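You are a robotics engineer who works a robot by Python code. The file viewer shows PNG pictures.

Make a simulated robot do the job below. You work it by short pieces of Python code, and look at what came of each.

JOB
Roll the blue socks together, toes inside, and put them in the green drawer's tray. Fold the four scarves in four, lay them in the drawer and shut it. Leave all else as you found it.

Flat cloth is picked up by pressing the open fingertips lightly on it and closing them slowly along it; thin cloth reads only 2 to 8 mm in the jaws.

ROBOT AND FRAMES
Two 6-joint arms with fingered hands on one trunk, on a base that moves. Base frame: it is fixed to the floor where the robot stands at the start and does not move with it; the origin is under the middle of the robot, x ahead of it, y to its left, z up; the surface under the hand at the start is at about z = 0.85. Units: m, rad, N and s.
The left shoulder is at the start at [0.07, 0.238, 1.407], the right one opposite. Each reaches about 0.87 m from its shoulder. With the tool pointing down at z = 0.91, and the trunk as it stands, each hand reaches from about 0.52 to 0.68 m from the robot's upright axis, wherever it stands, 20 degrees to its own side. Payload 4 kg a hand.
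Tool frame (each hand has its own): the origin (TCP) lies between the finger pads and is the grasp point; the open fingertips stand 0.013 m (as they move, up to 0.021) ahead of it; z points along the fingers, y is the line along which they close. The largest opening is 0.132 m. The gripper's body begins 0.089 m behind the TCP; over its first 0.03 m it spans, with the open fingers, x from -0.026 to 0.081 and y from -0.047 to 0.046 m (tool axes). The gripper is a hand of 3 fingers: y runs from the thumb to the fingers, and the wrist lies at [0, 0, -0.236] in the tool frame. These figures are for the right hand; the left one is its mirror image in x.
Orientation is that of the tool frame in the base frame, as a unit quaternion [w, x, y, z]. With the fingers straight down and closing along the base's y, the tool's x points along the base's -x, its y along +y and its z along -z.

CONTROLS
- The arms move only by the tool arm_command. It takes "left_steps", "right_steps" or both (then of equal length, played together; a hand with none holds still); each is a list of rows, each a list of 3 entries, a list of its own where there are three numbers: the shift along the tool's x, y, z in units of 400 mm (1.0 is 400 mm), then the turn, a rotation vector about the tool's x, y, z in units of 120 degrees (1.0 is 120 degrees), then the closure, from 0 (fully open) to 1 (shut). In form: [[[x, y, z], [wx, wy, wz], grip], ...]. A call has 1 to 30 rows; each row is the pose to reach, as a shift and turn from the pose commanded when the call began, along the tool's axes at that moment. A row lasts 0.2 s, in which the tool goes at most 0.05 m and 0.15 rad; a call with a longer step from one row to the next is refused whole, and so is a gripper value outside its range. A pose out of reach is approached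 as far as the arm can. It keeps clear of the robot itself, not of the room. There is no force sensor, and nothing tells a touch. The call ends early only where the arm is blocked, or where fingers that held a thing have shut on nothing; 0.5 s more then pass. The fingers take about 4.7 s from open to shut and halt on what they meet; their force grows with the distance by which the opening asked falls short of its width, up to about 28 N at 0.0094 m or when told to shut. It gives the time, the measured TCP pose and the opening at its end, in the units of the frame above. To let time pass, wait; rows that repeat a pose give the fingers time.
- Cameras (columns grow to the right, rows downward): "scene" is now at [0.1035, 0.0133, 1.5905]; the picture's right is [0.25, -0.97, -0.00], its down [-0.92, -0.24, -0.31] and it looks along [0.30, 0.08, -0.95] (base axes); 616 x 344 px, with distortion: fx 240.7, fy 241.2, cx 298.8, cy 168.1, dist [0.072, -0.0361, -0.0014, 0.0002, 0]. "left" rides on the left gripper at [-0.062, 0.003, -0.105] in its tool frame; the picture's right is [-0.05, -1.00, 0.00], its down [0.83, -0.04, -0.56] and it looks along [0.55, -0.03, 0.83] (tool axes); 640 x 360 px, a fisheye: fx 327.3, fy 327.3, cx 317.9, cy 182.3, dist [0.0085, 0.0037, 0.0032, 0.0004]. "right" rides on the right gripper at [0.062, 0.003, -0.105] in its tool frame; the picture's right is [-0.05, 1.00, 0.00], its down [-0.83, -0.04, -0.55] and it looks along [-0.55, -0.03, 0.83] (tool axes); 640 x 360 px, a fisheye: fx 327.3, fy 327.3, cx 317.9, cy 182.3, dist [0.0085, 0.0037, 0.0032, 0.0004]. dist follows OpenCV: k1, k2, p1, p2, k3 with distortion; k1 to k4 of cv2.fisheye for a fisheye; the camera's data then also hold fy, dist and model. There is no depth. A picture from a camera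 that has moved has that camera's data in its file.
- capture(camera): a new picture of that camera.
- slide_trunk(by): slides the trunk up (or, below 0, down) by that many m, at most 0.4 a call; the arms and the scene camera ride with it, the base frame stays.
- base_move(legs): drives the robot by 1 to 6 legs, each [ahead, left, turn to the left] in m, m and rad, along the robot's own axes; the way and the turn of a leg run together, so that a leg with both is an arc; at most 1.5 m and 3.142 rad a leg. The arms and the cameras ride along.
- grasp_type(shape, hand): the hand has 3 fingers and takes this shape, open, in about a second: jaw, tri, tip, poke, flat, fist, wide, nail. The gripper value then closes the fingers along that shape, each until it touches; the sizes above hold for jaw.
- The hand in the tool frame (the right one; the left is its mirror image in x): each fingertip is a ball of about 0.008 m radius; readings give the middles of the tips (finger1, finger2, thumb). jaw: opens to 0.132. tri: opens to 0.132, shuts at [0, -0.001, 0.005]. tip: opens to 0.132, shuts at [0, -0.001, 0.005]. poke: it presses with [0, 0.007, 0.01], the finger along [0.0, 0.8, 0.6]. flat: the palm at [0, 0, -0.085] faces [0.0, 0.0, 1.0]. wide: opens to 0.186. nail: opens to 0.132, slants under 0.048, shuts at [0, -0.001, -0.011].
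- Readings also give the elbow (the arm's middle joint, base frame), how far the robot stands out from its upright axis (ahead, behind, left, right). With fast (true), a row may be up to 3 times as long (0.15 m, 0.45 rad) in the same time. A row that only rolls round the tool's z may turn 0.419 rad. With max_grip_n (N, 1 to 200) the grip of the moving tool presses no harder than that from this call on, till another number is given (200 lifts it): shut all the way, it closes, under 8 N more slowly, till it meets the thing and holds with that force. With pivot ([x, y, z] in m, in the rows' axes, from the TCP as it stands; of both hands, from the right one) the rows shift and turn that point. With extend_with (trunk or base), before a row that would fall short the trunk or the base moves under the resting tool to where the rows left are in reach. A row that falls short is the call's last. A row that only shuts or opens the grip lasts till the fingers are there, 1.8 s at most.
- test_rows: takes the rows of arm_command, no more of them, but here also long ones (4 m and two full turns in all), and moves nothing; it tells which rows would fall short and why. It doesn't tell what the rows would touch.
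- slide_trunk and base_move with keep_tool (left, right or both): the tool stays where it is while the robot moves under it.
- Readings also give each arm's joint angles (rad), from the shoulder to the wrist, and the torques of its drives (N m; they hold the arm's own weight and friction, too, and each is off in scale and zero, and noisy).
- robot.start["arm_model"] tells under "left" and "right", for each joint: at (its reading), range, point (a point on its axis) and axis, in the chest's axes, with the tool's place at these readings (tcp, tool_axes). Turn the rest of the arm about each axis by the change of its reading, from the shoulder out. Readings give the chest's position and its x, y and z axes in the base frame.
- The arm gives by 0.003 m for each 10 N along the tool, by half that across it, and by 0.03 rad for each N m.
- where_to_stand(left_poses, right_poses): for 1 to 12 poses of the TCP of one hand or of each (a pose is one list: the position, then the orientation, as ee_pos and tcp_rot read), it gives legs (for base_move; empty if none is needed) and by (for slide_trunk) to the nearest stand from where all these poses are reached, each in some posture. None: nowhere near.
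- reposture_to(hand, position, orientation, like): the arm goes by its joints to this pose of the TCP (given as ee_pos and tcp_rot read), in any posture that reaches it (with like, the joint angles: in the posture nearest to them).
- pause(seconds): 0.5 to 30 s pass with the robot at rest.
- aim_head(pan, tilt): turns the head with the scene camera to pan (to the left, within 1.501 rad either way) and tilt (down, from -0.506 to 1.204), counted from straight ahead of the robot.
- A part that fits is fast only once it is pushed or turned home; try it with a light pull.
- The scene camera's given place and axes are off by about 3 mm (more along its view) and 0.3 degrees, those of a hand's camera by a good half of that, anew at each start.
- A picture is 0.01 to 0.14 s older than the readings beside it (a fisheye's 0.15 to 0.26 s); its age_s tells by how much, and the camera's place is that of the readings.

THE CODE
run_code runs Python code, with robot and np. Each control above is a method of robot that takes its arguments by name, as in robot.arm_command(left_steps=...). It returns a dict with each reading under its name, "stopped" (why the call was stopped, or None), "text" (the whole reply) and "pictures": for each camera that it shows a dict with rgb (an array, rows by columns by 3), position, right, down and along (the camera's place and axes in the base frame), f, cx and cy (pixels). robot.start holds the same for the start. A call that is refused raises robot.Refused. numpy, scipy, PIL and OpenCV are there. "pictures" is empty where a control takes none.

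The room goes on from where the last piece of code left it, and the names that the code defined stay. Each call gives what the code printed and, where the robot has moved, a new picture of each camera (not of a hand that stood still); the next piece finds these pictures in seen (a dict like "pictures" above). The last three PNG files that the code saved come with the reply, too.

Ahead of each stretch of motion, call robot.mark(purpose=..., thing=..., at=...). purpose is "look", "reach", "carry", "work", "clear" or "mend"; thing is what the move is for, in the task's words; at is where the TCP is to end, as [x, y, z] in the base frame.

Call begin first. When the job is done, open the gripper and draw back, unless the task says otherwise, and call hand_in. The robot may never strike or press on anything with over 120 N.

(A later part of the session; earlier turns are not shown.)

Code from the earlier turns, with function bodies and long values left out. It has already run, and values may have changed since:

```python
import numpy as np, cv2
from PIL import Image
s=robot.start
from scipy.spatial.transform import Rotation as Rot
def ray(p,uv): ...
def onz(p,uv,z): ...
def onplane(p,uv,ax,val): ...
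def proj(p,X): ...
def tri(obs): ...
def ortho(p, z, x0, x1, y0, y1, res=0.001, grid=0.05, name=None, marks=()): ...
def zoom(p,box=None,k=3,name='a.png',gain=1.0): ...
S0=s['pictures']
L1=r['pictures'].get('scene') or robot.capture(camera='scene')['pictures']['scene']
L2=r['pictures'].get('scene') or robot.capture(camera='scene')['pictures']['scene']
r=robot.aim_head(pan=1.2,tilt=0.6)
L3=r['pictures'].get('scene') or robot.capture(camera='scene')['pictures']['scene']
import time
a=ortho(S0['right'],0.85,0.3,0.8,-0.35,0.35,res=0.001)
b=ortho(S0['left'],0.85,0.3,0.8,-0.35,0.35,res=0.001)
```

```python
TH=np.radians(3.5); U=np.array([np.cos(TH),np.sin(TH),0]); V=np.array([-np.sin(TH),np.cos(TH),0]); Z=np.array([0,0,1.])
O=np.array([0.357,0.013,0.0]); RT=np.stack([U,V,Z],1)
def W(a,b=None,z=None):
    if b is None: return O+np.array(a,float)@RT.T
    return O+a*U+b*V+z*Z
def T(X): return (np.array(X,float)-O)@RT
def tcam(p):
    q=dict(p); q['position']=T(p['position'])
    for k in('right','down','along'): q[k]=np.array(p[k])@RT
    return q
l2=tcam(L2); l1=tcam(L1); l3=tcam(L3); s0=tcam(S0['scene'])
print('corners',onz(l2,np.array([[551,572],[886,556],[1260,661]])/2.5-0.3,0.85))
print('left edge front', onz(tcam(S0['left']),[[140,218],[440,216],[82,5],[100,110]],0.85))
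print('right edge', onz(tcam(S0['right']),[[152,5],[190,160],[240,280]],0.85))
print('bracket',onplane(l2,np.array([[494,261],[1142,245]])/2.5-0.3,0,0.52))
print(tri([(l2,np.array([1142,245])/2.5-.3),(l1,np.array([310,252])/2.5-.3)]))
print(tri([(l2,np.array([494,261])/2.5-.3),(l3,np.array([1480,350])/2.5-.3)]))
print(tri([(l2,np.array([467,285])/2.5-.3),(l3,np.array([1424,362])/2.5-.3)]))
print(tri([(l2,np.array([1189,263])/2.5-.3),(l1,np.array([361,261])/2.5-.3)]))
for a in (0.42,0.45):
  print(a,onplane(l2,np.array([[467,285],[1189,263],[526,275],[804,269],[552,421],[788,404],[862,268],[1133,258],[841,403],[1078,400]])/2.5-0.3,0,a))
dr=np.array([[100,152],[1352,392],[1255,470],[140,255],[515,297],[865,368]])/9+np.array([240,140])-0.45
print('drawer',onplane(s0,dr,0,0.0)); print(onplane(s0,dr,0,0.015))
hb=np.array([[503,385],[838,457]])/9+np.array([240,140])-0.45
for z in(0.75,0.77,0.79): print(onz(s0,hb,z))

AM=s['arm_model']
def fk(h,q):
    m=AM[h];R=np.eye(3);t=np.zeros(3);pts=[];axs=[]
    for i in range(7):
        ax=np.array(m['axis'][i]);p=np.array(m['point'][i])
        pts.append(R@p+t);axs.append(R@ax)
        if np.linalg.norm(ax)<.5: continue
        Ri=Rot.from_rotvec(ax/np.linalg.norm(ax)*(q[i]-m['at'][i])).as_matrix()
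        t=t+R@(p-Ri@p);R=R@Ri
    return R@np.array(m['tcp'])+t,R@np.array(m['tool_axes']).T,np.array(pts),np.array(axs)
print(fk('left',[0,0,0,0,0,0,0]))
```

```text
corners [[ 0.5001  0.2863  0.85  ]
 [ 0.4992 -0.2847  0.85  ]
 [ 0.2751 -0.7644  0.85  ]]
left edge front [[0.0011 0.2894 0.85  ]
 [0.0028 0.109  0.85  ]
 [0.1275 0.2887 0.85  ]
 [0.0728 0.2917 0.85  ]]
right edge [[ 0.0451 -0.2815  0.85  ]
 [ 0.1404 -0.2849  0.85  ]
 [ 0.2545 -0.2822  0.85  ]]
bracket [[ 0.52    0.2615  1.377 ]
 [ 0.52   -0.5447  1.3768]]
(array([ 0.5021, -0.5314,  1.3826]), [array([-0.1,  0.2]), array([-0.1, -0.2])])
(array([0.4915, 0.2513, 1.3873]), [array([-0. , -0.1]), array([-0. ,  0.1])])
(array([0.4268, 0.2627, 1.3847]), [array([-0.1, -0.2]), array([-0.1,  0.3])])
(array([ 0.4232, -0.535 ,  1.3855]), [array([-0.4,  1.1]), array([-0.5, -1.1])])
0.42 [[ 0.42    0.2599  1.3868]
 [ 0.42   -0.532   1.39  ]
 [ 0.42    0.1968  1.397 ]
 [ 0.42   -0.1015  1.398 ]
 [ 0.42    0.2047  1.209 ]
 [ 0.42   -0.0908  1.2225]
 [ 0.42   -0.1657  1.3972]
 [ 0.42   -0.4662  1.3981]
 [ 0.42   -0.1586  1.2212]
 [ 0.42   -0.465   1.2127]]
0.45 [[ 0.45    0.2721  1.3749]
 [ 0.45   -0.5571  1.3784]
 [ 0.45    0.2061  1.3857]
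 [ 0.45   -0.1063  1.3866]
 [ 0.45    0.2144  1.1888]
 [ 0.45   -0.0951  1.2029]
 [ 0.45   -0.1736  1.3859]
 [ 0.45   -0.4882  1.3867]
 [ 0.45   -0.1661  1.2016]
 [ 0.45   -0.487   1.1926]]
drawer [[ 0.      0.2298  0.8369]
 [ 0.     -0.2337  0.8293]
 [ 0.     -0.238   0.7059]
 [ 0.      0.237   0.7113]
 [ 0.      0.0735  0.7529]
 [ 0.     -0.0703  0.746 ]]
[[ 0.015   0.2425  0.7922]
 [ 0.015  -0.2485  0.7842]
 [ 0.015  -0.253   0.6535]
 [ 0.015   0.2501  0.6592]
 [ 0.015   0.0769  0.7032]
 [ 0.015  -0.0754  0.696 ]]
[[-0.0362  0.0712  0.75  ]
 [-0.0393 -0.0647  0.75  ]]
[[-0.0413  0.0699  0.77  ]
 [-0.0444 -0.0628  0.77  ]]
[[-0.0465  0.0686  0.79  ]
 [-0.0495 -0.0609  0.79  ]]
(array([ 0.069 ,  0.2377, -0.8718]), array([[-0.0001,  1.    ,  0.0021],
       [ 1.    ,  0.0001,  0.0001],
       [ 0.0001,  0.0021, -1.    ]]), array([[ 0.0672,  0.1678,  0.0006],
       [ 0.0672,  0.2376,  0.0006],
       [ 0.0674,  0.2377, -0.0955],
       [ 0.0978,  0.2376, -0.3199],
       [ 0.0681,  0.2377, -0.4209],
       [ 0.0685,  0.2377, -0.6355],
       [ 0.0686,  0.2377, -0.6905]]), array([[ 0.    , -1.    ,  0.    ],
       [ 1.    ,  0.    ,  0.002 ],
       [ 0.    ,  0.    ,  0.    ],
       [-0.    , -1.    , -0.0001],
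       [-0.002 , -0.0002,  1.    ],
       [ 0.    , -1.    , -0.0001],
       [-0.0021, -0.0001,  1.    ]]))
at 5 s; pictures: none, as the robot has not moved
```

```python
JI=[0,1,3,4,5,6]
def ik_all(h,p,R):
    """analytic-ish IK in chest frame; returns list of q (7) within limits with margin"""
    sg=1 if h=='left' else -1
    sh=np.array([0.0672,sg*0.2377,0.0006]); w=p-0.2363*R[:,2]-sh
    d=np.linalg.norm(w); l1=np.hypot(0.3205,0.0300); l2=np.hypot(0.3156,0.0300)
    c=(d*d-l1*l1-l2*l2)/(2*l1*l2)
    if abs(c)>1: return []
    a1=np.arctan2(0.03,0.3205);a2=np.arctan2(0.03,0.3156)
    q3=np.arccos(c)+a1+a2
    # wrist in upper-arm frame
    wx=0.03+l2*np.sin(q3-a2); wz=-0.3205-l2*np.cos(q3-a2)
    sn=sg*w[1]/(-wz)
    if abs(sn)>1: return []
    out=[]
    for q1 in (np.arcsin(sn),np.pi-np.arcsin(sn)):
        z2=wz*np.cos(q1)
        q0=np.arctan2(w[0],-w[2])-np.arctan2(wx,-z2); q0=(q0+np.pi-0.9)%(2*np.pi)-np.pi+0.9
        q=np.array([q0,q1,0,q3,0,0,0.])
        _,R0,pts,ax=fk(h,q)
        a4,a5,a6=ax[4],ax[5],ax[6]
        D=R@R0.T
        e=np.stack([np.cross(a5,a4),a5,a4],1); 
        M=e.T@D@e
        import warnings
        with warnings.catch_warnings():
            warnings.simplefilter('ignore')
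            an=Rot.from_matrix(M).as_euler('ZYZ')
        s6=np.sign(a6@a4)
        for A in (an,np.array([an[0]+np.pi,-an[1],an[2]+np.pi])):
            A=(A+np.pi)%(2*np.pi)-np.pi
            out.append(np.array([q0,q1,0,q3,A[0],A[1],A[2]*s6]))
    return out
def margin(h,q):
    rg=np.array(AM[h]['range'])[JI]; v=q[JI]
    m=np.minimum(v-rg[:,0],rg[:,1]-v); m[2]=min(m[2],v[2]-0.3)
    return m.min(),JI[int(m.argmin())]
def chest(x,y,hd,zc):
    return np.array([x+0.003*np.cos(hd),y+0.003*np.sin(hd),zc]),Rot.from_euler('z',hd).as_matrix()
def ikT(h,p,R,st,like=None):
    """p,R in table frame; st=(a,b,heading,zchest) in table frame"""
    c,Rc=chest(*st); qs=ik_all(h,Rc.T@(np.array(p)-c),Rc.T@R)
    if not qs: return None,-9,-1
    if like is None: q=max(qs,key=lambda q:margin(h,q)[0]-(0.5 if q[5]>0.3 else 0))
    else: q=min(qs,key=lambda q:np.abs(q-like).sum())
    return (q,)+margin(h,q)
RD=np.array([[-1,0,0],[0,1,0],[0,0,-1.]])
def Rz(d): return Rot.from_euler('z',d,degrees=True).as_matrix()
def Ry(d): return Rot.from_euler('y',d,degrees=True).as_matrix()
def Rx(d): return Rot.from_euler('x',d,degrees=True).as_matrix()
def RA(ax,d): ax=np.array(ax,float); return Rot.from_rotvec(ax/np.linalg.norm(ax)*np.radians(d)).as_matrix()
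def q2R(q): return Rot.from_quat([q[1],q[2],q[3],q[0]]).as_matrix()
def R2q(R): x=Rot.from_matrix(R).as_quat(); return [x[3],x[0],x[1],x[2]]
for h in('left','right'):
    Rc=np.array(s['chest axes']).T
    qs=ik_all(h,Rc.T@(np.array(s[h+'_ee_pos'])-s['chest position']),Rc.T@q2R(s[h+'_tcp_rot']))
    print(h,np.array(qs),s[h+'_joint angles'])
    for q in qs: print(fk(h,q)[0], end=' ')
    print()
for zc in(1.49,1.407,1.32,1.25):
  for tilt in (0,25):
    print('zc',zc,'tilt',tilt)
    for y in (0.2,0.1,0.0,-0.1,-0.2,-0.35,-0.5):
        ok=[x for x in np.arange(0.15,0.95,0.01) if ikT('right',[x,y,0.865],Ry(-tilt)@RD,(0,0,0,zc))[1]>0.02]
        print('  y',y,(round(min(ok),2),round(max(ok),2)) if ok else None,end='')
    print()
```

```text
left [[-0.0344 -0.1531  0.      1.7956  2.986   1.7605 -1.6054]
 [-0.0344 -0.1531  0.      1.7956 -0.1556 -1.7605  1.5362]
 [-1.3862  3.2947  0.      1.7956  2.526   0.0493  2.3363]
 [-1.3862  3.2947  0.      1.7956 -0.6156 -0.0493 -0.8053]] [-0.042, -0.155, 0.0, 1.806, -0.159, -1.761, 1.534]
[ 0.4022  0.1951 -0.5228] [ 0.4022  0.195  -0.5229] [ 0.4023  0.1949 -0.5226] [ 0.4024  0.1949 -0.5226] 
right [[ 0.2283 -0.1632  0.      1.5744  2.9763  1.8007  1.5698]
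 [ 0.2283 -0.1632  0.      1.5744 -0.1653 -1.8007 -1.5718]
 [-1.3396  3.3048  0.      1.5744  0.1572  0.2255  1.5766]
 [-1.3396  3.3048  0.      1.5744 -2.9843 -0.2255 -1.565 ]] [0.222, -0.164, 0.0, 1.587, -0.166, -1.803, -1.573]
[ 0.4832 -0.1814 -0.4926] [ 0.4832 -0.1815 -0.4925] [ 0.4833 -0.1815 -0.4923] [ 0.4835 -0.1815 -0.4923] 
zc 1.49 tilt 0
  y 0.2 None  y 0.1 None  y 0.0 None  y -0.1 (np.float64(0.37), np.float64(0.55))  y -0.2 (np.float64(0.15), np.float64(0.57))  y -0.35 (np.float64(0.15), np.float64(0.56))  y -0.5 (np.float64(0.15), np.float64(0.5))
zc 1.49 tilt 25
  y 0.2 None  y 0.1 None  y 0.0 None  y -0.1 (np.float64(0.43), np.float64(0.63))  y -0.2 (np.float64(0.15), np.float64(0.65))  y -0.35 (np.float64(0.15), np.float64(0.64))  y -0.5 (np.float64(0.15), np.float64(0.58))
zc 1.407 tilt 0
  y 0.2 None  y 0.1 None  y 0.0 None  y -0.1 (np.float64(0.45), np.float64(0.61))  y -0.2 (np.float64(0.15), np.float64(0.62))  y -0.35 (np.float64(0.15), np.float64(0.61))  y -0.5 (np.float64(0.23), np.float64(0.56))
zc 1.407 tilt 25
  y 0.2 None  y 0.1 None  y 0.0 None  y -0.1 (np.float64(0.53), np.float64(0.69))  y -0.2 (np.float64(0.17), np.float64(0.71))  y -0.35 (np.float64(0.2), np.float64(0.7))  y -0.5 (np.float64(0.28), np.float64(0.64))
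zc 1.32 tilt 0
  y 0.2 None  y 0.1 None  y 0.0 None  y -0.1 (np.float64(0.51), np.float64(0.65))  y -0.2 (np.float64(0.24), np.float64(0.66))  y -0.35 (np.float64(0.23), np.float64(0.65))  y -0.5 (np.float64(0.34), np.float64(0.6))
zc 1.32 tilt 25
  y 0.2 None  y 0.1 None  y 0.0 None  y -0.1 (np.float64(0.6), np.float64(0.74))  y -0.2 (np.float64(0.31), np.float64(0.75))  y -0.35 (np.float64(0.29), np.float64(0.74))  y -0.5 (np.float64(0.42), np.float64(0.69))
zc 1.25 tilt 0
  y 0.2 None  y 0.1 None  y 0.0 None  y -0.1 (np.float64(0.54), np.float64(0.67))  y -0.2 (np.float64(0.58), np.float64(0.68))  y -0.35 (np.float64(0.3), np.float64(0.67))  y -0.5 (np.float64(0.38), np.float64(0.63))
zc 1.25 tilt 25
  y 0.2 None  y 0.1 None  y 0.0 None  y -0.1 (np.float64(0.63), np.float64(0.76))  y -0.2 (np.float64(0.39), np.float64(0.78))  y -0.35 (np.float64(0.38), np.float64(0.77))  y -0.5 (np.float64(0.47), np.float64(0.72))
at 5 s; pictures: none, as the robot has not moved
```

```python
zoom(S0['left'],(220,190,560,360),k=4,name='a.png',gain=1.6)
zoom(L1,(150,170,330,330),k=6,name='b.png',gain=1.8)
pl=S0['left']
for z in (0.1,0.2,0.3): print(z,onz(pl,[[307,220],[340,234],[438,218],[424,228]],z))
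# bench on the right
print('bench top edge',onz(l1,np.array([[640,483],[900,562],[1540,750]])/2.5-.3,0.9))
print('bench foot',onz(l1,np.array([[680,728],[745,735],[648,755],[593,733]])/2.5-.3,0.0))
print('far table leg',onz(l3,np.array([[723,585],[790,565],[432,573],[92,760]])/2.5-.3,0.0))
rs=T([[0.482,0.027,.85],[0.446,0.003,.85],[0.797,-0.141,.85],[0.795,-0.221,.85]])
ls=T([[0.451,0.255,.85],[0.417,0.225,.85],[0.790,0.140,.85],[0.797,0.062,.85]])
print(rs,ls)
ortho(l2,0.85,0.0,0.55,-0.35,0.35,res=0.0006,name='c.png')
```

```text
0.1 [[-0.2933  0.1985  0.1   ]
 [-0.3553  0.0746  0.1   ]
 [-0.2659 -0.286   0.1   ]
 [-0.3162 -0.2426  0.1   ]]
0.2 [[-0.2079  0.1985  0.2   ]
 [-0.2629  0.0885  0.2   ]
 [-0.1836 -0.2315  0.2   ]
 [-0.2282 -0.193   0.2   ]]
0.3 [[-0.1225  0.1984  0.3   ]
 [-0.1705  0.1024  0.3   ]
 [-0.1013 -0.177   0.3   ]
 [-0.1402 -0.1434  0.3   ]]
bench top edge [[ 0.2621 -0.79    0.9   ]
 [-0.2246 -0.7917  0.9   ]
 [-1.0005 -0.7985  0.9   ]]
bench foot [[ 0.2587 -0.8286  0.    ]
 [ 0.0881 -0.8821  0.    ]
 [ 0.3015 -0.7333  0.    ]
 [ 0.4688 -0.7242  0.    ]]
far table leg [[ 0.2335  1.387   0.    ]
 [ 0.4844  1.3697  0.    ]
 [-0.6587  1.8666  0.    ]
 [-1.4778  1.551   0.    ]]
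[[ 0.1256  0.0063  0.85  ]
 [ 0.0882 -0.0154  0.85  ]
 [ 0.4298 -0.1806  0.85  ]
 [ 0.4229 -0.2603  0.85  ]] [[0.1086 0.2358 0.85  ]
 [0.0728 0.2079 0.85  ]
 [0.4399 0.1003 0.85  ]
 [0.4422 0.022  0.85  ]]
at 5 s; pictures: a.png, b.png, c.png
```

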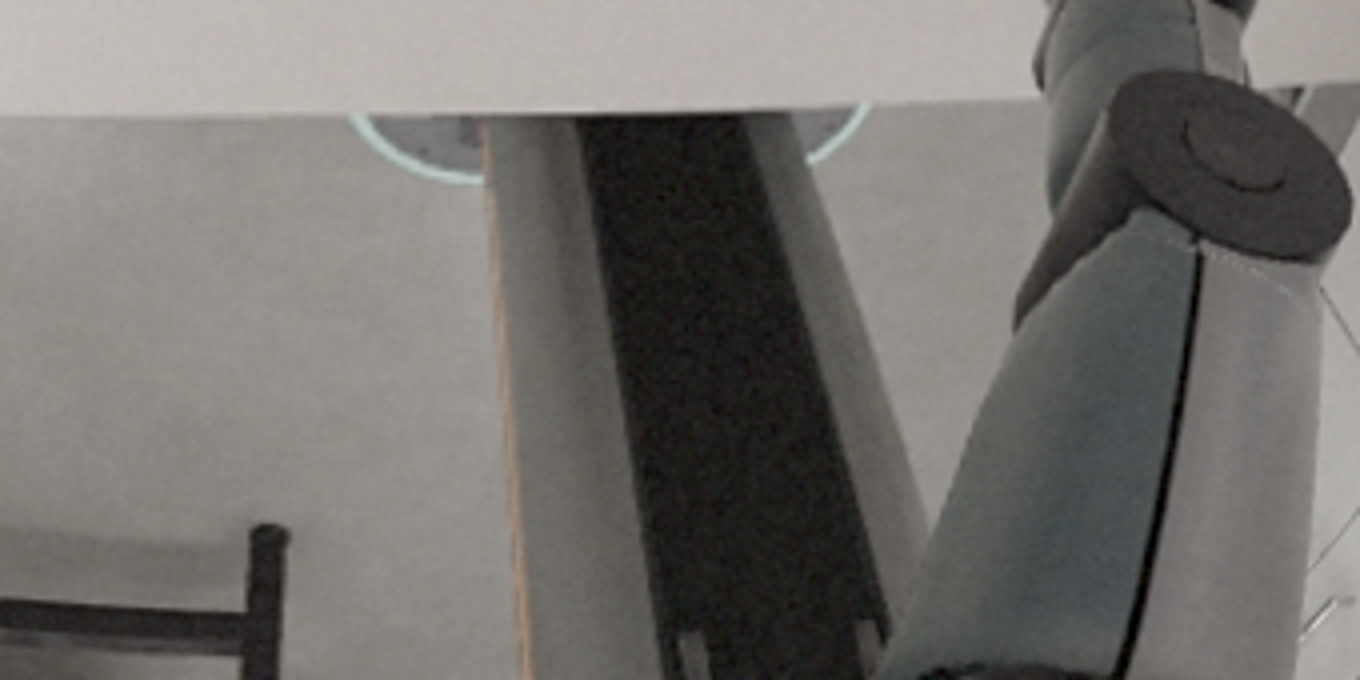

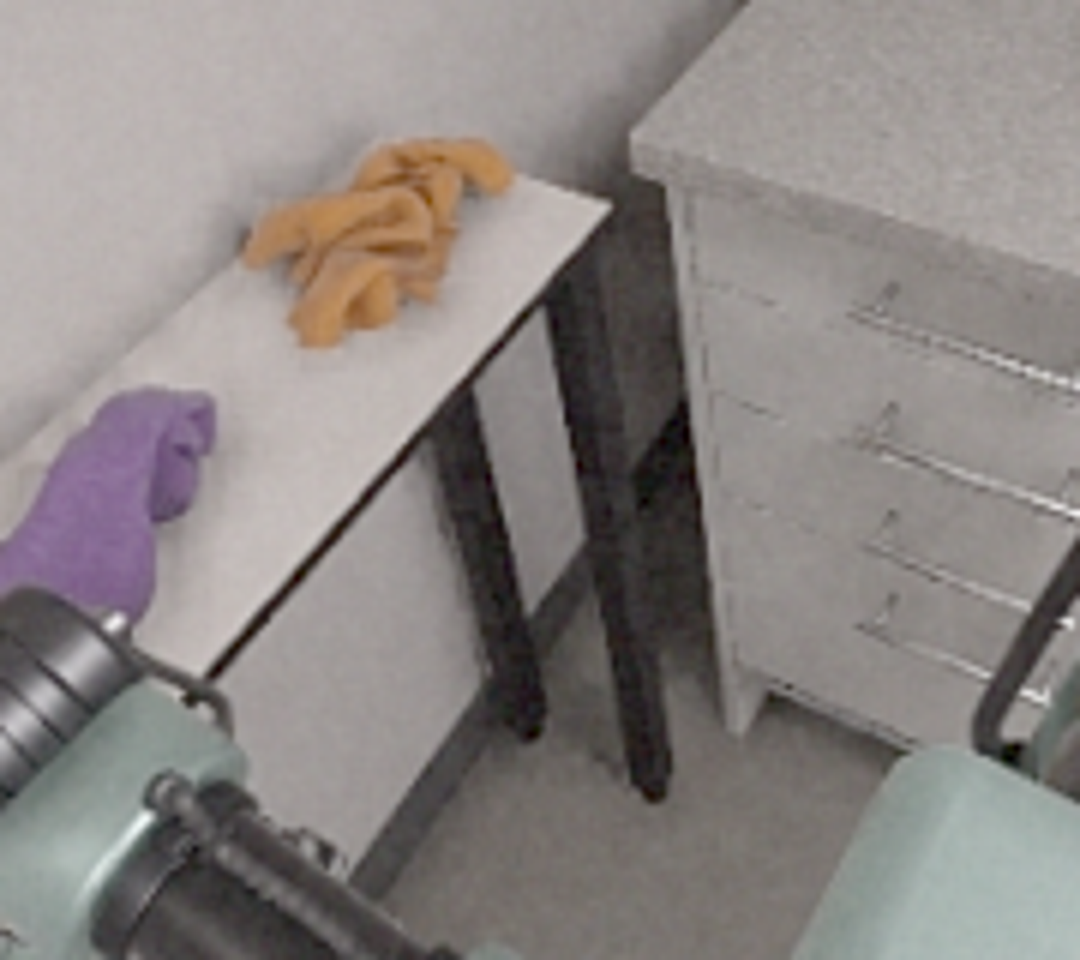

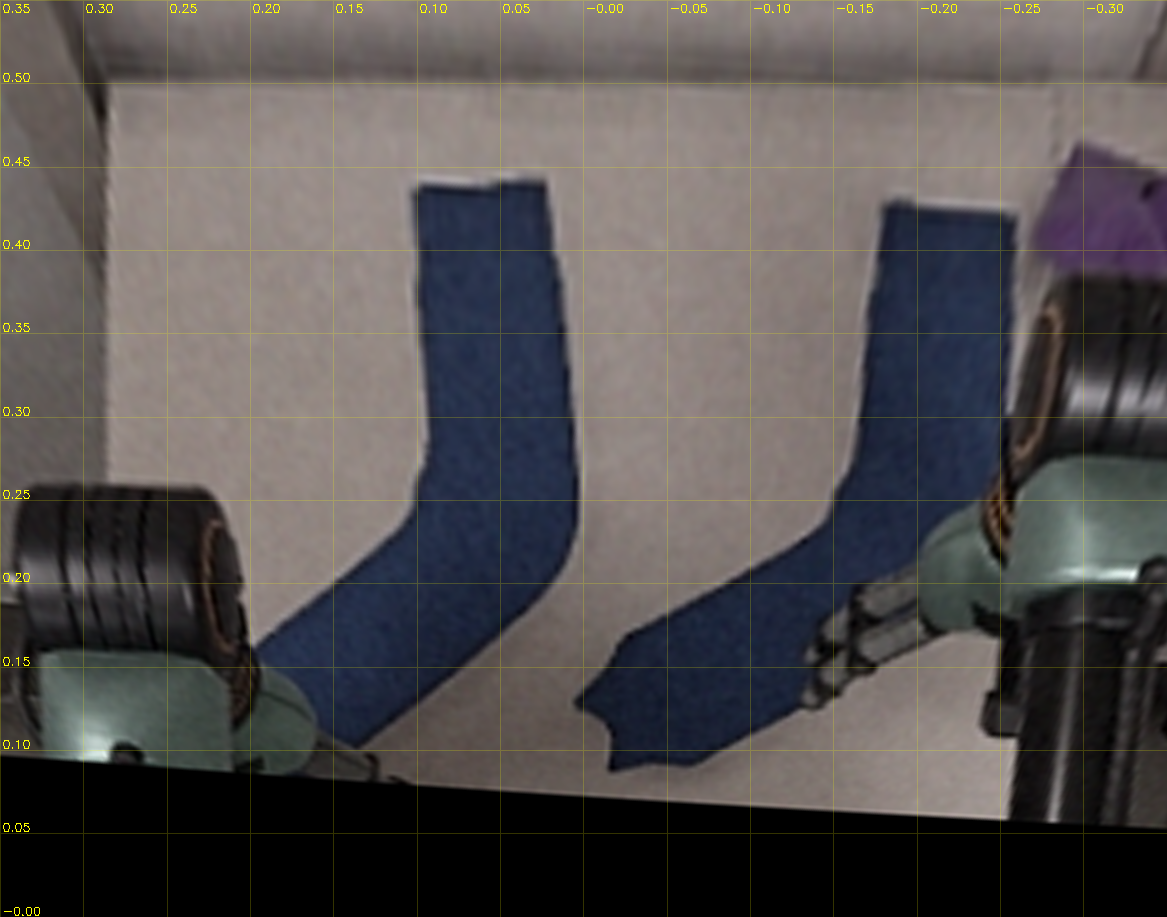

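```python
def Rv(yaw): 
    "tool down, tool y (thumb->fingers) at heading yaw (deg) in the table frame"
    return Rz(yaw-90)@RD
def legclear(a,b):
    d=9
    for (a0,a1,b0,b1) in((0,0.05,-0.285,-0.235),(0,0.05,0.235,0.285),(0.275,0.33,-0.765,-0.71),(0.275,0.33,-0.34,-0.285)):
        d=min(d,np.hypot(max(a0-a,0,a-a1),max(b0-b,0,b-b1)))
    return d
def stands(req,A=np.arange(-0.6,-0.15,0.02),B=np.arange(-0.44,0.5,0.02),H=range(-40,61,10),ZC=(1.407,1.34),n=8,clr=0.27,cost=None):
    out=[]
    for a in A:
      for b in B:
        if legclear(a,b)<clr: continue
        for hd in H:
          for zc in ZC:
            m=9
            for h,p,R in req:
                m=min(m,ikT(h,p,R,(a,b,np.radians(hd),zc))[1])
                if m<0: break
            if m>0: out.append((round(min(m,0.2)-(cost(a,b,hd,zc) if cost else 0),3),round(m,3),round(a,2),round(b,2),hd,zc))
    out.sort(reverse=True)
    return [tuple(float(x) for x in o) for o in out[:n]]
pT=np.array([0.127,-0.042,0.865]);pC=np.array([0.381,-0.217,0.865])
t0=time.time()
print(stands([('left',pT,Rv(119)),('right',pC,Rv(-5+180))],A=np.arange(-0.4,-0.15,0.02),B=np.arange(-0.44,0.0,0.02),H=range(0,50,5)),time.time()-t0)
```

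```text
[(0.147, 0.147, -0.24, -0.42, 30.0, 1.34), (0.102, 0.102, -0.24, -0.44, 35.0, 1.34), (0.096, 0.096, -0.26, -0.44, 35.0, 1.34), (0.091, 0.091, -0.24, -0.42, 35.0, 1.407), (0.088, 0.088, -0.26, -0.4, 30.0, 1.34), (0.073, 0.073, -0.26, -0.36, 25.0, 1.34), (0.063, 0.063, -0.24, -0.44, 40.0, 1.407), (0.052, 0.052, -0.24, -0.42, 35.0, 1.34)] 1.5511996746063232
at 5 s; pictures: none, as the robot has not moved
```

```python
from scipy.spatial.transform import Slerp
ST={'last':s}
CMD={h:[T(s[h+'_ee_pos']),RT.T@RD,0.132] for h in('left','right')}
WMAX={'left':0.132,'right':0.132}
def meas(h,r=None):
    r=r or ST['last']; return T(r[h+'_ee_pos']),RT.T@q2R(r[h+'_tcp_rot'])
def stand(r=None):
    r=r or ST['last']; c=T(r['chest position']); ax=np.array(r['chest axes'][0])@RT; hd=np.arctan2(ax[1],ax[0])
    return (c[0]-0.003*np.cos(hd),c[1]-0.003*np.sin(hd),hd,c[2])
def tips(h,r=None):
    r=r or ST['last']; p,R=meas(h,r); return p+np.array(r[h+'_fingertips'])@R.T
def rep(r=None,hs=('left','right')):
    r=r or ST['last']; st=stand(r)
    print('t',r['time_s'],'stopped',r['stopped'],'stand %.3f %.3f %.1f z%.3f'%(st[0],st[1],np.degrees(st[2]),st[3]))
    for h in hs:
        p,R=meas(h,r)
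        print(' ',h,'p',p,'err mm',np.round((p-CMD[h][0])*1000,1),'rot err',np.round(np.degrees(Rot.from_matrix(R@CMD[h][1].T).as_rotvec()),1),'w',r[h+'_width'],'tipz',tips(h,r)[:,2],'\n     q',r[h+'_joint angles'],'tq',r[h+'_joint torques'])
def rows_of(h,path):
    p0,R0,_=CMD[h]
    return [[list(map(float,R0.T@(p-p0)/0.4)),list(map(float,Rot.from_matrix(R0.T@R).as_rotvec()/np.radians(120))),float(np.clip(1-w/WMAX[h],0,1))] for p,R,w in path]
def check(h,path,st=None,verbose=True):
    st=st or stand(); q=np.array(ST['last'][h+'_joint angles']); worst=(9,-1,-1); jump=0
    for i,(p,R,w) in enumerate(path):
        q2,m,j=ikT(h,p,R,st,like=q)
        if m<worst[0]: worst=(round(float(m),3),j,i)
        if q2 is not None:
            jump=max(jump,np.abs(q2-q).max()) if i else 0; q=q2
    if verbose: print(' check',h,'rows',len(path),'worst margin,joint,row',worst,'max jump %.2f'%jump,'q end',np.round(q,2))
    return worst[0]
def play(left=None,right=None,quiet=False,**kw):
    P={h:list(p) for h,p in(('left',left),('right',right)) if p is not None}
    n=max(len(p) for p in P.values())
    for h in P: P[h]+= [P[h][-1]]*(n-len(P[h]))
    i=0
    while i<n:
        k=min(30,n-i)
        if n-i>30: k=int(np.ceil((n-i)/np.ceil((n-i)/30)))
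        while k>1 and max(np.linalg.norm(Rot.from_matrix(CMD[h][1].T@x[1]).as_rotvec()) for h in P for x in P[h][i:i+k])>np.radians(118): k-=1
        r=robot.arm_command(**{h+'_steps':rows_of(h,P[h][i:i+k]) for h in P},**kw); ST['last']=r
        bad=False
        for h in P:
            CMD[h]=list(P[h][i+k-1]); p,R=meas(h)
            if r['stopped'] or np.linalg.norm(p-CMD[h][0])>0.012: bad=True
        if bad:
            print('!!',r['text'][:600]); rep(hs=list(P))
            for h in P: CMD[h][0],CMD[h][1]=meas(h)
            raise RuntimeError('fell short at chunk starting row %d'%i)
        i+=k
    if not quiet: rep(hs=list(P))
    return r
def ease(t): return t*t*(3-2*t)
def seg(A,B,n=None,v=0.03,wr=0.10,smooth=True):
    "straight from A to B (p,R,w)"
    d=np.linalg.norm(B[0]-A[0]); rv=Rot.from_matrix(B[1]@A[1].T).as_rotvec()
    if n is None: n=int(np.ceil(max(d/v,np.linalg.norm(rv)/wr,abs(B[2]-A[2])/0.0055,1)))
    out=[]
    for i in range(1,n+1):
        t=i/n; u=0.5*(ease(t)+t) if smooth else t
        out.append((A[0]+(B[0]-A[0])*u,Rot.from_rotvec(rv*u).as_matrix()@A[1],A[2]+(B[2]-A[2])*t))
    return out
def spline(keys,ns):
    "keys: list of (p,R,w); ns rows between keys; monotone cubic through them"
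    from scipy.interpolate import PchipInterpolator
    from scipy.spatial.transform import RotationSpline
    t=np.r_[0,np.cumsum(ns)]; ti=np.arange(1,t[-1]+1)
    Pp=PchipInterpolator(t,np.array([k[0] for k in keys]))(ti)
    Rr=Slerp(t,Rot.from_matrix(np.array([k[1] for k in keys])))(ti).as_matrix()
    Ww=np.interp(ti,t,[k[2] for k in keys])
    return [(Pp[i],Rr[i],float(Ww[i])) for i in range(len(ti))]
def steps(h,path):
    P=[CMD[h]]+list(path)
    return (round(max(np.linalg.norm(P[i+1][0]-P[i][0]) for i in range(len(path))),4),round(max(np.linalg.norm(Rot.from_matrix(P[i+1][1]@P[i][1].T).as_rotvec()) for i in range(len(path))),3))
def ride(fn,keep=()):
    off={}
    for h in CMD:
        p,R=meas(h); off[h]=(R.T@(CMD[h][0]-p),R.T@CMD[h][1])
    r=fn(); ST['last']=r
    for h in CMD:
        p,R=meas(h); CMD[h][0]=p+R@off[h][0]; CMD[h][1]=R@off[h][1]
    return r
def leg(s0,s1):
    dth=s1[2]-s0[2]; d=Rz(-np.degrees(s0[2]))[:2,:2]@(np.array(s1[:2])-np.array(s0[:2]))
    if abs(dth)>1e-4:
        Vm=np.array([[np.sin(dth),-(1-np.cos(dth))],[1-np.cos(dth),np.sin(dth)]])/dth; d=np.linalg.solve(Vm,d)
    return [float(d[0]),float(d[1]),float(dth)]
def drive(*tg,**kw):
    cur=stand()[:3]; legs=[]
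    for a,b,hd in tg:
        nx=(a,b,np.radians(hd)); legs.append(leg(cur,nx)); cur=nx
    r=ride(lambda:robot.base_move(legs=legs,**kw)); rep(); return r
def trunk(zc,**kw):
    r=ride(lambda:robot.slide_trunk(by=float(zc-stand()[3]),**kw)); rep(); return r
def head(pan,tilt):
    r=robot.aim_head(pan=pan,tilt=tilt); ST['last']=r; return r
def cap(c): return tcam(robot.capture(camera=c)['pictures'][c])
def mark(purpose,thing,p): robot.mark(purpose=purpose,thing=thing,at=[float(x) for x in W(p)])
def rel(pose,st_from,st_to):
    "pose as it would be at st_from -> same arm posture at st_to"
    c0,R0=chest(*st_from);c1,R1=chest(*st_to); M=R1@R0.T
    return (c1+M@(pose[0]-c0),M@pose[1],pose[2])
def SD(a,b,hd,zc=1.407): return (a,b,np.radians(hd),zc)
ST['last']=r; rep()
print(stands([('left',pT,Rv(119)),('right',pC,Rv(175)),('left',pT+[0,0,.055],Rv(119))],A=np.arange(-0.32,-0.15,0.01),B=np.arange(-0.5,-0.3,0.01),H=range(25,50,3),ZC=(1.407,),clr=0.28))
def kabsch2(A,B):
    A=np.array(A)[:,:2];B=np.array(B)[:,:2];ca,cb=A.mean(0),B.mean(0);H=(A-ca).T@(B-cb)
    th=np.arctan2(H[0,1]-H[1,0],H[0,0]+H[1,1]);R=Rz(np.degrees(th));t=np.r_[cb,0]-R@np.r_[ca,0]
    return R,t,np.degrees(th)
Rk,tk,dk=kabsch2(rs,ls); print(dk,rs@Rk.T+tk-ls)
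qT=Rk@pT+tk;qC=Rk@pC+tk;print(qT,qC)
for tl in(10,20):
  print(tl,stands([('left',qT,RA([np.cos(.6),np.sin(.6),0],-tl*0.5)@Rv(119+dk)),('right',qC,RA([-.7,.7,0],-tl)@Rv(175+dk))],A=np.arange(-0.34,-0.15,0.02),B=np.arange(-0.4,0.1,0.02),H=range(10,50,5),ZC=(1.407,),clr=0.28))
```

```text
t 5.4 stopped None stand -0.357 0.009 -3.5 z1.407
  left p [0.0576 0.1788 0.8829] err mm [-0.  -0.2  0.1] rot err [0.  0.2 0. ] w 0.1319 tipz [0.878  0.8772 0.879 ] 
     q [-0.042, -0.155, 0.0, 1.806, -0.159, -1.761, 1.534] tq [4.67, -1.77, 0.59, 7.38, -0.05, 0.07, 0.01]
  right p [ 0.1156 -0.2019  0.9129] err mm [-0.  -0.2  0. ] rot err [-0.1  0.  -0. ] w 0.1319 tipz [0.9073 0.9077 0.9093] 
     q [0.222, -0.164, 0.0, 1.585, -0.166, -1.805, -1.573] tq [10.29, -2.45, 0.16, 6.41, 0.06, 0.01, 0.0]
[(0.196, 0.196, -0.18, -0.5, 40.0, 1.407), (0.139, 0.139, -0.18, -0.5, 43.0, 1.407), (0.134, 0.134, -0.2, -0.49, 40.0, 1.407), (0.131, 0.131, -0.19, -0.5, 43.0, 1.407), (0.127, 0.127, -0.21, -0.48, 40.0, 1.407), (0.125, 0.125, -0.2, -0.5, 43.0, 1.407), (0.115, 0.115, -0.19, -0.5, 40.0, 1.407), (0.103, 0.103, -0.2, -0.49, 43.0, 1.407)]
9.347657031381463 [[-0.0011  0.0001  0.    ]
 [ 0.0013  0.0004  0.    ]
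 [-0.002   0.0005  0.    ]
 [ 0.0019 -0.001   0.    ]]
[0.1167 0.1884 0.865 ] [0.3957 0.057  0.865 ]
10 [(0.128, 0.128, -0.24, -0.08, 20.0, 1.407), (0.115, 0.115, -0.22, -0.06, 15.0, 1.407), (0.096, 0.096, -0.24, -0.04, 15.0, 1.407), (0.095, 0.095, -0.22, -0.02, 10.0, 1.407), (0.092, 0.092, -0.22, -0.04, 15.0, 1.407), (0.069, 0.069, -0.2, -0.02, 10.0, 1.407), (0.066, 0.066, -0.24, -0.06, 20.0, 1.407), (0.065, 0.065, -0.22, -0.06, 20.0, 1.407)]
20 [(0.195, 0.195, -0.26, -0.12, 25.0, 1.407), (0.191, 0.191, -0.26, -0.1, 20.0, 1.407), (0.186, 0.186, -0.24, -0.08, 20.0, 1.407), (0.18, 0.18, -0.26, -0.08, 20.0, 1.407), (0.168, 0.168, -0.26, -0.06, 15.0, 1.407), (0.155, 0.155, -0.24, -0.04, 15.0, 1.407), (0.155, 0.155, -0.26, -0.04, 15.0, 1.407), (0.149, 0.149, -0.28, -0.18, 35.0, 1.407)]
at 5 s; pictures: none, as the robot has not moved
```

```python
st1=SD(-0.22,-0.47,38); st0=stand()
for h,p,R in(('left',pT,Rv(119)),('right',pC,Rv(175))): print(h,ikT(h,p,R,st1)[1:],ikT(h,p+[0,0,.05],R,st1)[1:])
gl=rel((pT+[0,0,.05],Rv(119),0.05),st1,st0); gr=rel((pC+[0,0,.05],Rv(175),0.05),st1,st0)
print(gl[0],gr[0])
PL=seg(CMD['left'],gl,n=15);PR=seg(CMD['right'],gr,n=15)
assert check('left',PL)>0 and check('right',PR)>0
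mark('reach','the right blue sock (toe and cuff)',pT+[0,0,.05])
play(left=PL,right=PR)
print(ST['last']['left_fingertips'],ST['last']['right_fingertips'])
drive((-0.22,-0.47,38))
head(0.0,0.95)
sc=cap('scene');lc=cap('left');rc=cap('right')
ortho(sc,0.85,-0.05,0.55,-0.8,0.35,res=0.0008,name='a.png',marks=[pT,pC])
a=ortho(lc,0.853,0.0,0.5,-0.35,0.1,res=0.0006,marks=[pT,pC]);b=ortho(rc,0.853,0.0,0.5,-0.35,0.1,res=0.0006,marks=[pT,pC])
Image.fromarray(np.hstack([a,b])).save('b.png')
```

```text
left (np.float64(0.1630671859185388), 1) (np.float64(0.13741004463394274), 1)
right (-9, -1) (np.float64(0.2860839399318025), 1)
[0.1862 0.0996 0.9151] [ 0.2604 -0.1998  0.9151]
 check left rows 15 worst margin,joint,row (0.137, 1, 14) max jump 0.04 q end [ 0.41 -0.26  0.    1.29 -0.24 -1.71  1.49]
 check right rows 15 worst margin,joint,row (0.21, 5, 0) max jump 0.08 q end [ 0.8  -0.12  0.    0.69 -0.08 -1.49 -2.3 ]
!! time_s: 7.2
left_ee_pos: [0.4182, 0.1872, 0.8866]
left_tcp_rot: [-0.002, 0.007, 1.0, 0.0]
left_width: 0.1141
left_shape: jaw
left_fingertips: [[-0.0116, 0.0657, 0.005], [0.0118, 0.066, 0.0053], [0.0, -0.067, 0.0042]]
left_joint angles: [0.005, -0.175, 0.0, 1.763, -0.178, -1.768, 1.524]
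left_joint torques: [5.01, -1.63, 0.51, 7.27, -0.08, 0.06, -0.01]
left_elbow: [0.102, 0.182, 1.092]
left hand out of reach, approached as far as the arm can: row 3 (row 3: the arm would meet the robot's body; short by 0.006 m and 0.0 rad)
right_ee_pos: [0.5057, -0.1796, 0.9133]
right_tcp_rot: [0.001, -0.061, 0.9
t 7.2 stopped None stand -0.357 0.009 -3.5 z1.407
  left p [0.0717 0.1701 0.8866] err mm [-114.4   70.6  -28.5] rot err [0.  0.2 8.2] w 0.1141 tipz [0.8816 0.8813 0.8824] 
     q [0.005, -0.175, 0.0, 1.763, -0.178, -1.768, 1.524] tq [5.01, -1.63, 0.51, 7.27, -0.08, 0.06, -0.01]
  right p [ 0.1367 -0.2013  0.9133] err mm [-123.8   -1.5   -1.8] rot err [ -0.3  -0.2 -40. ] w 0.1135 tipz [0.9071 0.9083 0.9092] 
     q [0.288, -0.161, 0.0, 1.497, -0.162, -1.782, -1.682] tq [10.94, -2.97, 0.34, 6.27, 0.03, 0.01, 0.0]
Traceback (most recent call last):
  File "code11", line 9, in <module>
    play(left=PL,right=PR)
    ~~~~^^^^^^^^^^^^^^^^^^
  File "code10", line 48, in play
    raise RuntimeError('fell short at chunk starting row %d'%i)
RuntimeError: fell short at chunk starting row 0
at 7 s; pictures: scene, right, left
```

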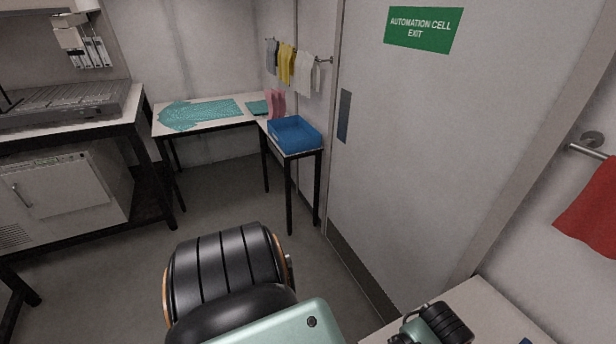

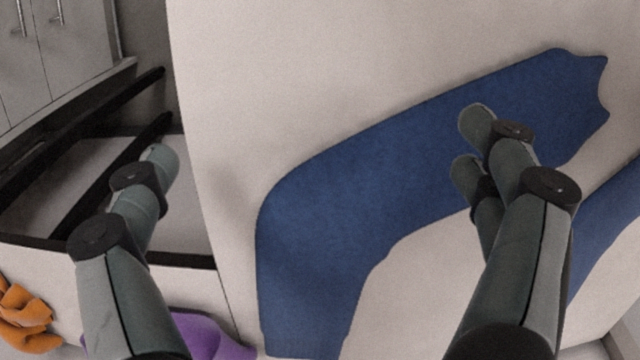

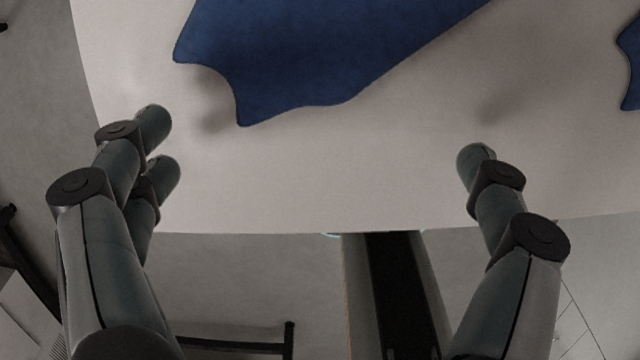

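```python
r=robot.test_rows(left_steps=rows_of('left',[gl]))
print({k:v for k,v in r.items() if k!='pictures'})
def poseq(h,q,st=None):
    c,Rc=chest(*(st or stand())); p,R,_,_=fk(h,q); return (c+Rc@p,Rc@R,0.1)
r=robot.test_rows(left_steps=rows_of('left',[poseq('left',[0.6,0.0,0,1.2,0,-1.6,1.5]),poseq('left',[0.6,-0.39,0,1.2,0,-1.6,1.5])]))
print(r['text'])
r=robot.test_rows(right_steps=rows_of('right',[gr]))
print(r['text'])
```

```text
{'stopped': None, 'text': "left hand would fall short: row 1 (row 1: the arm would meet the robot's body; short by 0.136 m and 0.14 rad; no clear posture reaches the last pose from here; it does with the base -0.071 m ahead and -0.071 to the left; it does with the tool turned by [-0.262, 0.035, 0.0] rad about the base axes; with extend_with the robot looks for a place from which the rows are in reach)\nleft fingertips at the last pose, as now bent (base frame): [[0.558, 0.186, 0.911], [0.535, 0.19, 0.911], [0.525, 0.057, 0.912]]", 'left hand would fall short': "row 1 (row 1: the arm would meet the robot's body; short by 0.136 m and 0.14 rad; no clear posture reaches the last pose from here; it does with the base -0.071 m ahead and -0.071 to the left; it does with the tool turned by [-0.262, 0.035, 0.0] rad about the base axes; with extend_with the robot looks for a place from which the rows are in reach)", 'left fingertips at the last pose, as now bent (base frame)': [[0.558, 0.186, 0.911], [0.535, 0.19, 0.911], [0.525, 0.057, 0.912]]}
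left hand would fall short: row 2 (row 2: the arm would meet the robot's body; short by 0.099 m and 0.14 rad; no clear posture reaches the last pose from here; it does with the base 0.0 m ahead and -0.1 to the left; it does with the tool turned by [-0.244, 0.052, -0.07] rad about the base axes; with extend_with the robot looks for a place from which the rows are in reach)
left fingertips at the last pose, as now bent (base frame): [[0.638, 0.034, 0.994], [0.616, 0.039, 0.988], [0.588, -0.084, 1.031]]
every row is in reach
right fingertips at the last pose, as now bent (base frame): [[0.573, -0.135, 0.911], [0.59, -0.117, 0.911], [0.677, -0.215, 0.912]]
at 7 s; pictures: scene
```

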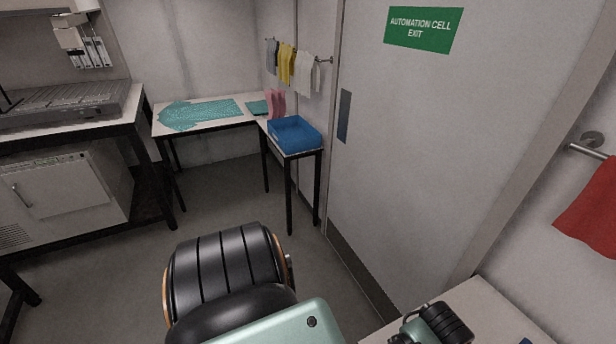

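```python
def tr(left=None,right=None,show=True):
    kw={}
    P={h:list(p) for h,p in(('left',left),('right',right)) if p is not None}
    n=max(len(p) for p in P.values())
    for h in P: P[h]+= [P[h][-1]]*(n-len(P[h]))
    idx=np.unique(np.linspace(0,n-1,min(n,30)).round().astype(int))
    for h in P: kw[h+'_steps']=rows_of(h,[P[h][i] for i in idx])
    r=robot.test_rows(**kw); bad={k:v for k,v in r.items() if 'short' in k}
    if show and bad: print('TEST',bad,'idx',idx)
    return not bad
t0=time.time()
LIM={}
for q0,q3 in((-0.4,2.0),(0,1.7),(0.3,1.4),(0.6,1.0),(0.9,0.7),(1.2,0.7),(1.5,0.7),(0.6,1.6),(0.3,0.8)):
    lo,hi=-0.4,-0.05
    for it in range(5):
        m=(lo+hi)/2
        ok=tr(left=[poseq('left',[q0,0.05,0,q3,0,-1.3,1.5]),poseq('left',[q0,m,0,q3,0,-1.3,1.5])],show=False)
        if ok: hi=m
        else: lo=m
    print(q0,q3,round(hi,3),time.time()-t0)
```

```text
-0.4 2.0 -0.17 0.3565514087677002
0 1.7 -0.181 0.738854169845581
0.3 1.4 -0.17 1.0972657203674316
0.6 1.0 -0.247 1.4740748405456543
0.9 0.7 -0.323 1.789433240890503
1.2 0.7 -0.389 2.2326581478118896
1.5 0.7 -0.389 2.6481516361236572
0.6 1.6 -0.258 3.007924795150757
0.3 0.8 -0.17 3.466817855834961
at 7 s; pictures: scene
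```

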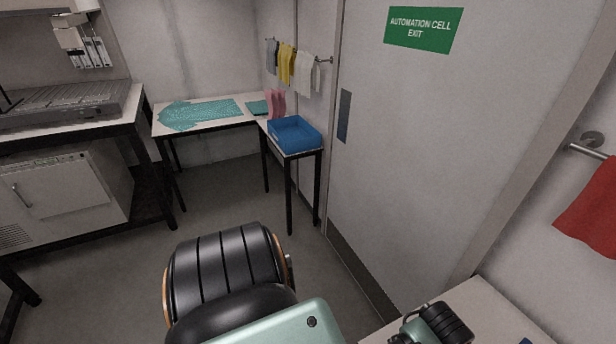

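```python
def margin(h,q):
    rg=np.array(AM[h]['range'])[JI].copy(); v=q[JI]
    rg[1,0]=np.interp(q[0],[0.33,0.6,0.9,1.2],[-0.168,-0.245,-0.32,-0.385])
    m=np.minimum(v-rg[:,0],rg[:,1]-v); m[2]=min(m[2],v[2]-0.3); m[1]*=2
    return m.min(),JI[int(m.argmin())]
req=[('left',pT,Rv(119)),('right',pC,Rv(175)),('left',pT+[0,0,.055],Rv(119))]
for zc in(1.407,1.36,1.32):
    print(stands(req,A=np.arange(-0.32,-0.15,0.01),B=np.arange(-0.5,-0.3,0.01),H=range(22,50,3),ZC=(zc,),clr=0.28,n=4))
def tiltin(h,hd,fwd,inn):
    "tilt of the tool: fingers go forward by fwd, inward by inn (deg), robot heading hd"
    sg=1 if h=='left' else -1
    return Rz(hd)@Rot.from_rotvec(np.radians([-sg*inn,-fwd,0])).as_matrix()@Rz(-hd)
for f,i in((10,8),(20,10)):
  print(f,stands([('left',qT,tiltin('left',20,0,i)@Rv(119+dk)),('right',qC,tiltin('right',20,f,i)@Rv(175+dk))],A=np.arange(-0.34,-0.15,0.02),B=np.arange(-0.4,0.1,0.02),H=range(10,50,5),ZC=(1.36,),clr=0.28,n=4))
```

```text
[]
[(0.07, 0.07, -0.2, -0.49, 34.0, 1.36), (0.064, 0.064, -0.18, -0.5, 34.0, 1.36), (0.045, 0.045, -0.18, -0.5, 37.0, 1.36), (0.041, 0.041, -0.19, -0.5, 34.0, 1.36)]
[(0.023, 0.023, -0.21, -0.5, 37.0, 1.32), (0.022, 0.022, -0.22, -0.5, 37.0, 1.32), (0.021, 0.021, -0.23, -0.5, 37.0, 1.32), (0.014, 0.014, -0.23, -0.48, 34.0, 1.32)]
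10 [(0.024, 0.024, -0.24, -0.08, 15.0, 1.36)]
20 [(0.12, 0.12, -0.28, -0.2, 30.0, 1.36), (0.092, 0.092, -0.28, -0.1, 15.0, 1.36), (0.089, 0.089, -0.28, -0.14, 20.0, 1.36), (0.087, 0.087, -0.28, -0.12, 20.0, 1.36)]
at 7 s; pictures: none, as the robot has not moved
```

```python
pC=np.array([0.376,-0.2165,0.865])
RL0=Rv(119); RR0=RA([1,-0.087,0],5)@Rv(175)
print(RR0[:,2])
st1=SD(-0.205,-0.485,34,1.36); st0=stand()
for h,p,R in(('left',pT,RL0),('right',pC,RR0)): print(h,ikT(h,p-[0,0,.004],R,st1)[1:],ikT(h,p+[0,0,.05],R,st1)[1:])
gl=rel((pT+[0,0,.045],RL0,0.05),st1,st0); gr=rel((pC+[0,0,.045],RR0,0.05),st1,st0)
for h in CMD: CMD[h][2]=ST['last'][h+'_width']
PL=seg(CMD['left'],gl,n=12);PR=seg(CMD['right'],gr,n=12)
print(check('left',PL),check('right',PR),tr(PL,PR))
```

```text
[ 0.0076  0.0868 -0.9962]
left (np.float64(0.07025760143703424), 1) (np.float64(0.05509490489739871), 1)
right (np.float64(0.1719367215829828), 1) (np.float64(0.12133759096444457), 1)
 check left rows 12 worst margin,joint,row (-0.01, 1, 0) max jump 0.04 q end [ 0.37 -0.15  0.    1.51 -0.15 -1.89  1.49]
 check right rows 12 worst margin,joint,row (-0.003, 1, 1) max jump 0.07 q end [ 0.75 -0.22  0.    0.88 -0.1  -1.58 -2.32]
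-0.01 -0.003 True
at 7 s; pictures: scene
```

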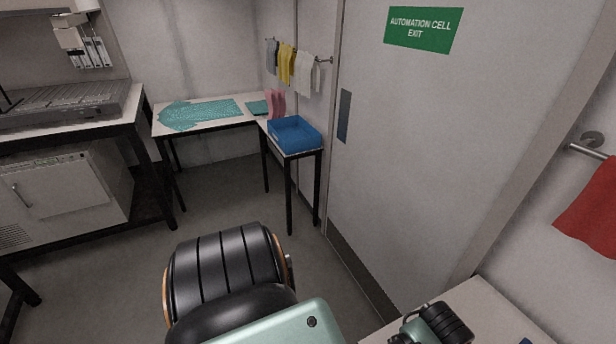

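```python
mark('reach','the right blue sock (toe and cuff)',pT+[0,0,.045])
play(left=PL,right=PR)
print(ST['last']['left_fingertips'],ST['last']['right_fingertips'])
trunk(1.36)
drive((-0.205,-0.485,34))
head(0.0,0.95)
sc=cap('scene');lc=cap('left');rc=cap('right')
ortho(sc,0.85,-0.05,0.55,-0.8,0.35,res=0.0008,name='a.png',marks=[pT,pC])
a=ortho(lc,0.853,0.0,0.5,-0.35,0.1,res=0.0006,marks=[pT,pC]);b=ortho(rc,0.853,0.0,0.5,-0.35,0.1,res=0.0006,marks=[pT,pC])
Image.fromarray(np.hstack([a,b])).save('b.png')
```

```text
t 10.2 stopped None stand -0.356 0.009 -3.5 z1.407
  left p [0.1748 0.1578 0.958 ] err mm [-1.1 -0.4  0.9] rot err [-0.  -0.3 -0.2] w 0.0486 tipz [0.9526 0.9521 0.9537] 
     q [0.358, -0.157, 0.0, 1.543, -0.155, -1.894, 1.487] tq [9.01, -2.24, 0.29, 7.19, -0.11, 0.11, 0.01]
  right p [ 0.2674 -0.1316  0.9577] err mm [0.2 0.2 0.6] rot err [ 0.4  0.3 -0. ] w 0.0473 tipz [0.9526 0.9535 0.9533] 
     q [0.74, -0.222, 0.0, 0.908, -0.096, -1.597, -2.321] tq [15.8, -2.72, 0.27, 6.66, 0.18, 0.09, -0.01]
[[-0.0125, 0.0326, 0.0055], [0.0123, 0.0319, 0.0058], [0.0007, -0.0326, 0.0043]] [[0.0119, 0.0305, 0.0043], [-0.0117, 0.0311, 0.0055], [0.0, -0.0324, 0.0041]]
t 11.4 stopped None stand -0.356 0.009 -3.5 z1.359
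  left p [0.1752 0.158  0.9116] err mm [-1.1 -0.4  0.9] rot err [-0.  -0.3 -0.2] w 0.0504 tipz [0.9071 0.9066 0.9074] 
     q [0.361, -0.157, 0.0, 1.543, -0.154, -1.895, 1.487] tq [8.43, -1.4, 0.4, 6.8, 0.08, 0.17, 0.02]
  right p [ 0.2667 -0.1311  0.9111] err mm [0.2 0.2 0.6] rot err [ 0.4  0.3 -0. ] w 0.0507 tipz [0.9049 0.9075 0.9072] 
     q [0.74, -0.222, 0.0, 0.911, -0.098, -1.6, -2.321] tq [16.81, -2.61, 0.2, 6.33, 0.2, 0.13, 0.0]
t 14.9 stopped None stand -0.204 -0.482 34.3 z1.359
  left p [ 0.1239 -0.0383  0.9109] err mm [-0.6 -1.   0.9] rot err [ 0.2 -0.3 -0.2] w 0.0504 tipz [0.9064 0.9059 0.9067] 
     q [0.361, -0.157, 0.0, 1.541, -0.154, -1.895, 1.487] tq [8.9, -2.18, 0.6, 7.32, -0.14, 0.05, -0.02]
  right p [ 0.3742 -0.2109  0.9107] err mm [0.  0.3 0.6] rot err [ 0.1  0.5 -0. ] w 0.0507 tipz [0.9045 0.9072 0.9068] 
     q [0.742, -0.222, 0.0, 0.908, -0.096, -1.597, -2.321] tq [15.95, -2.94, 0.3, 6.78, 0.15, -0.02, -0.04]
at 17 s; pictures: scene, right, left, a.png, b.png
```

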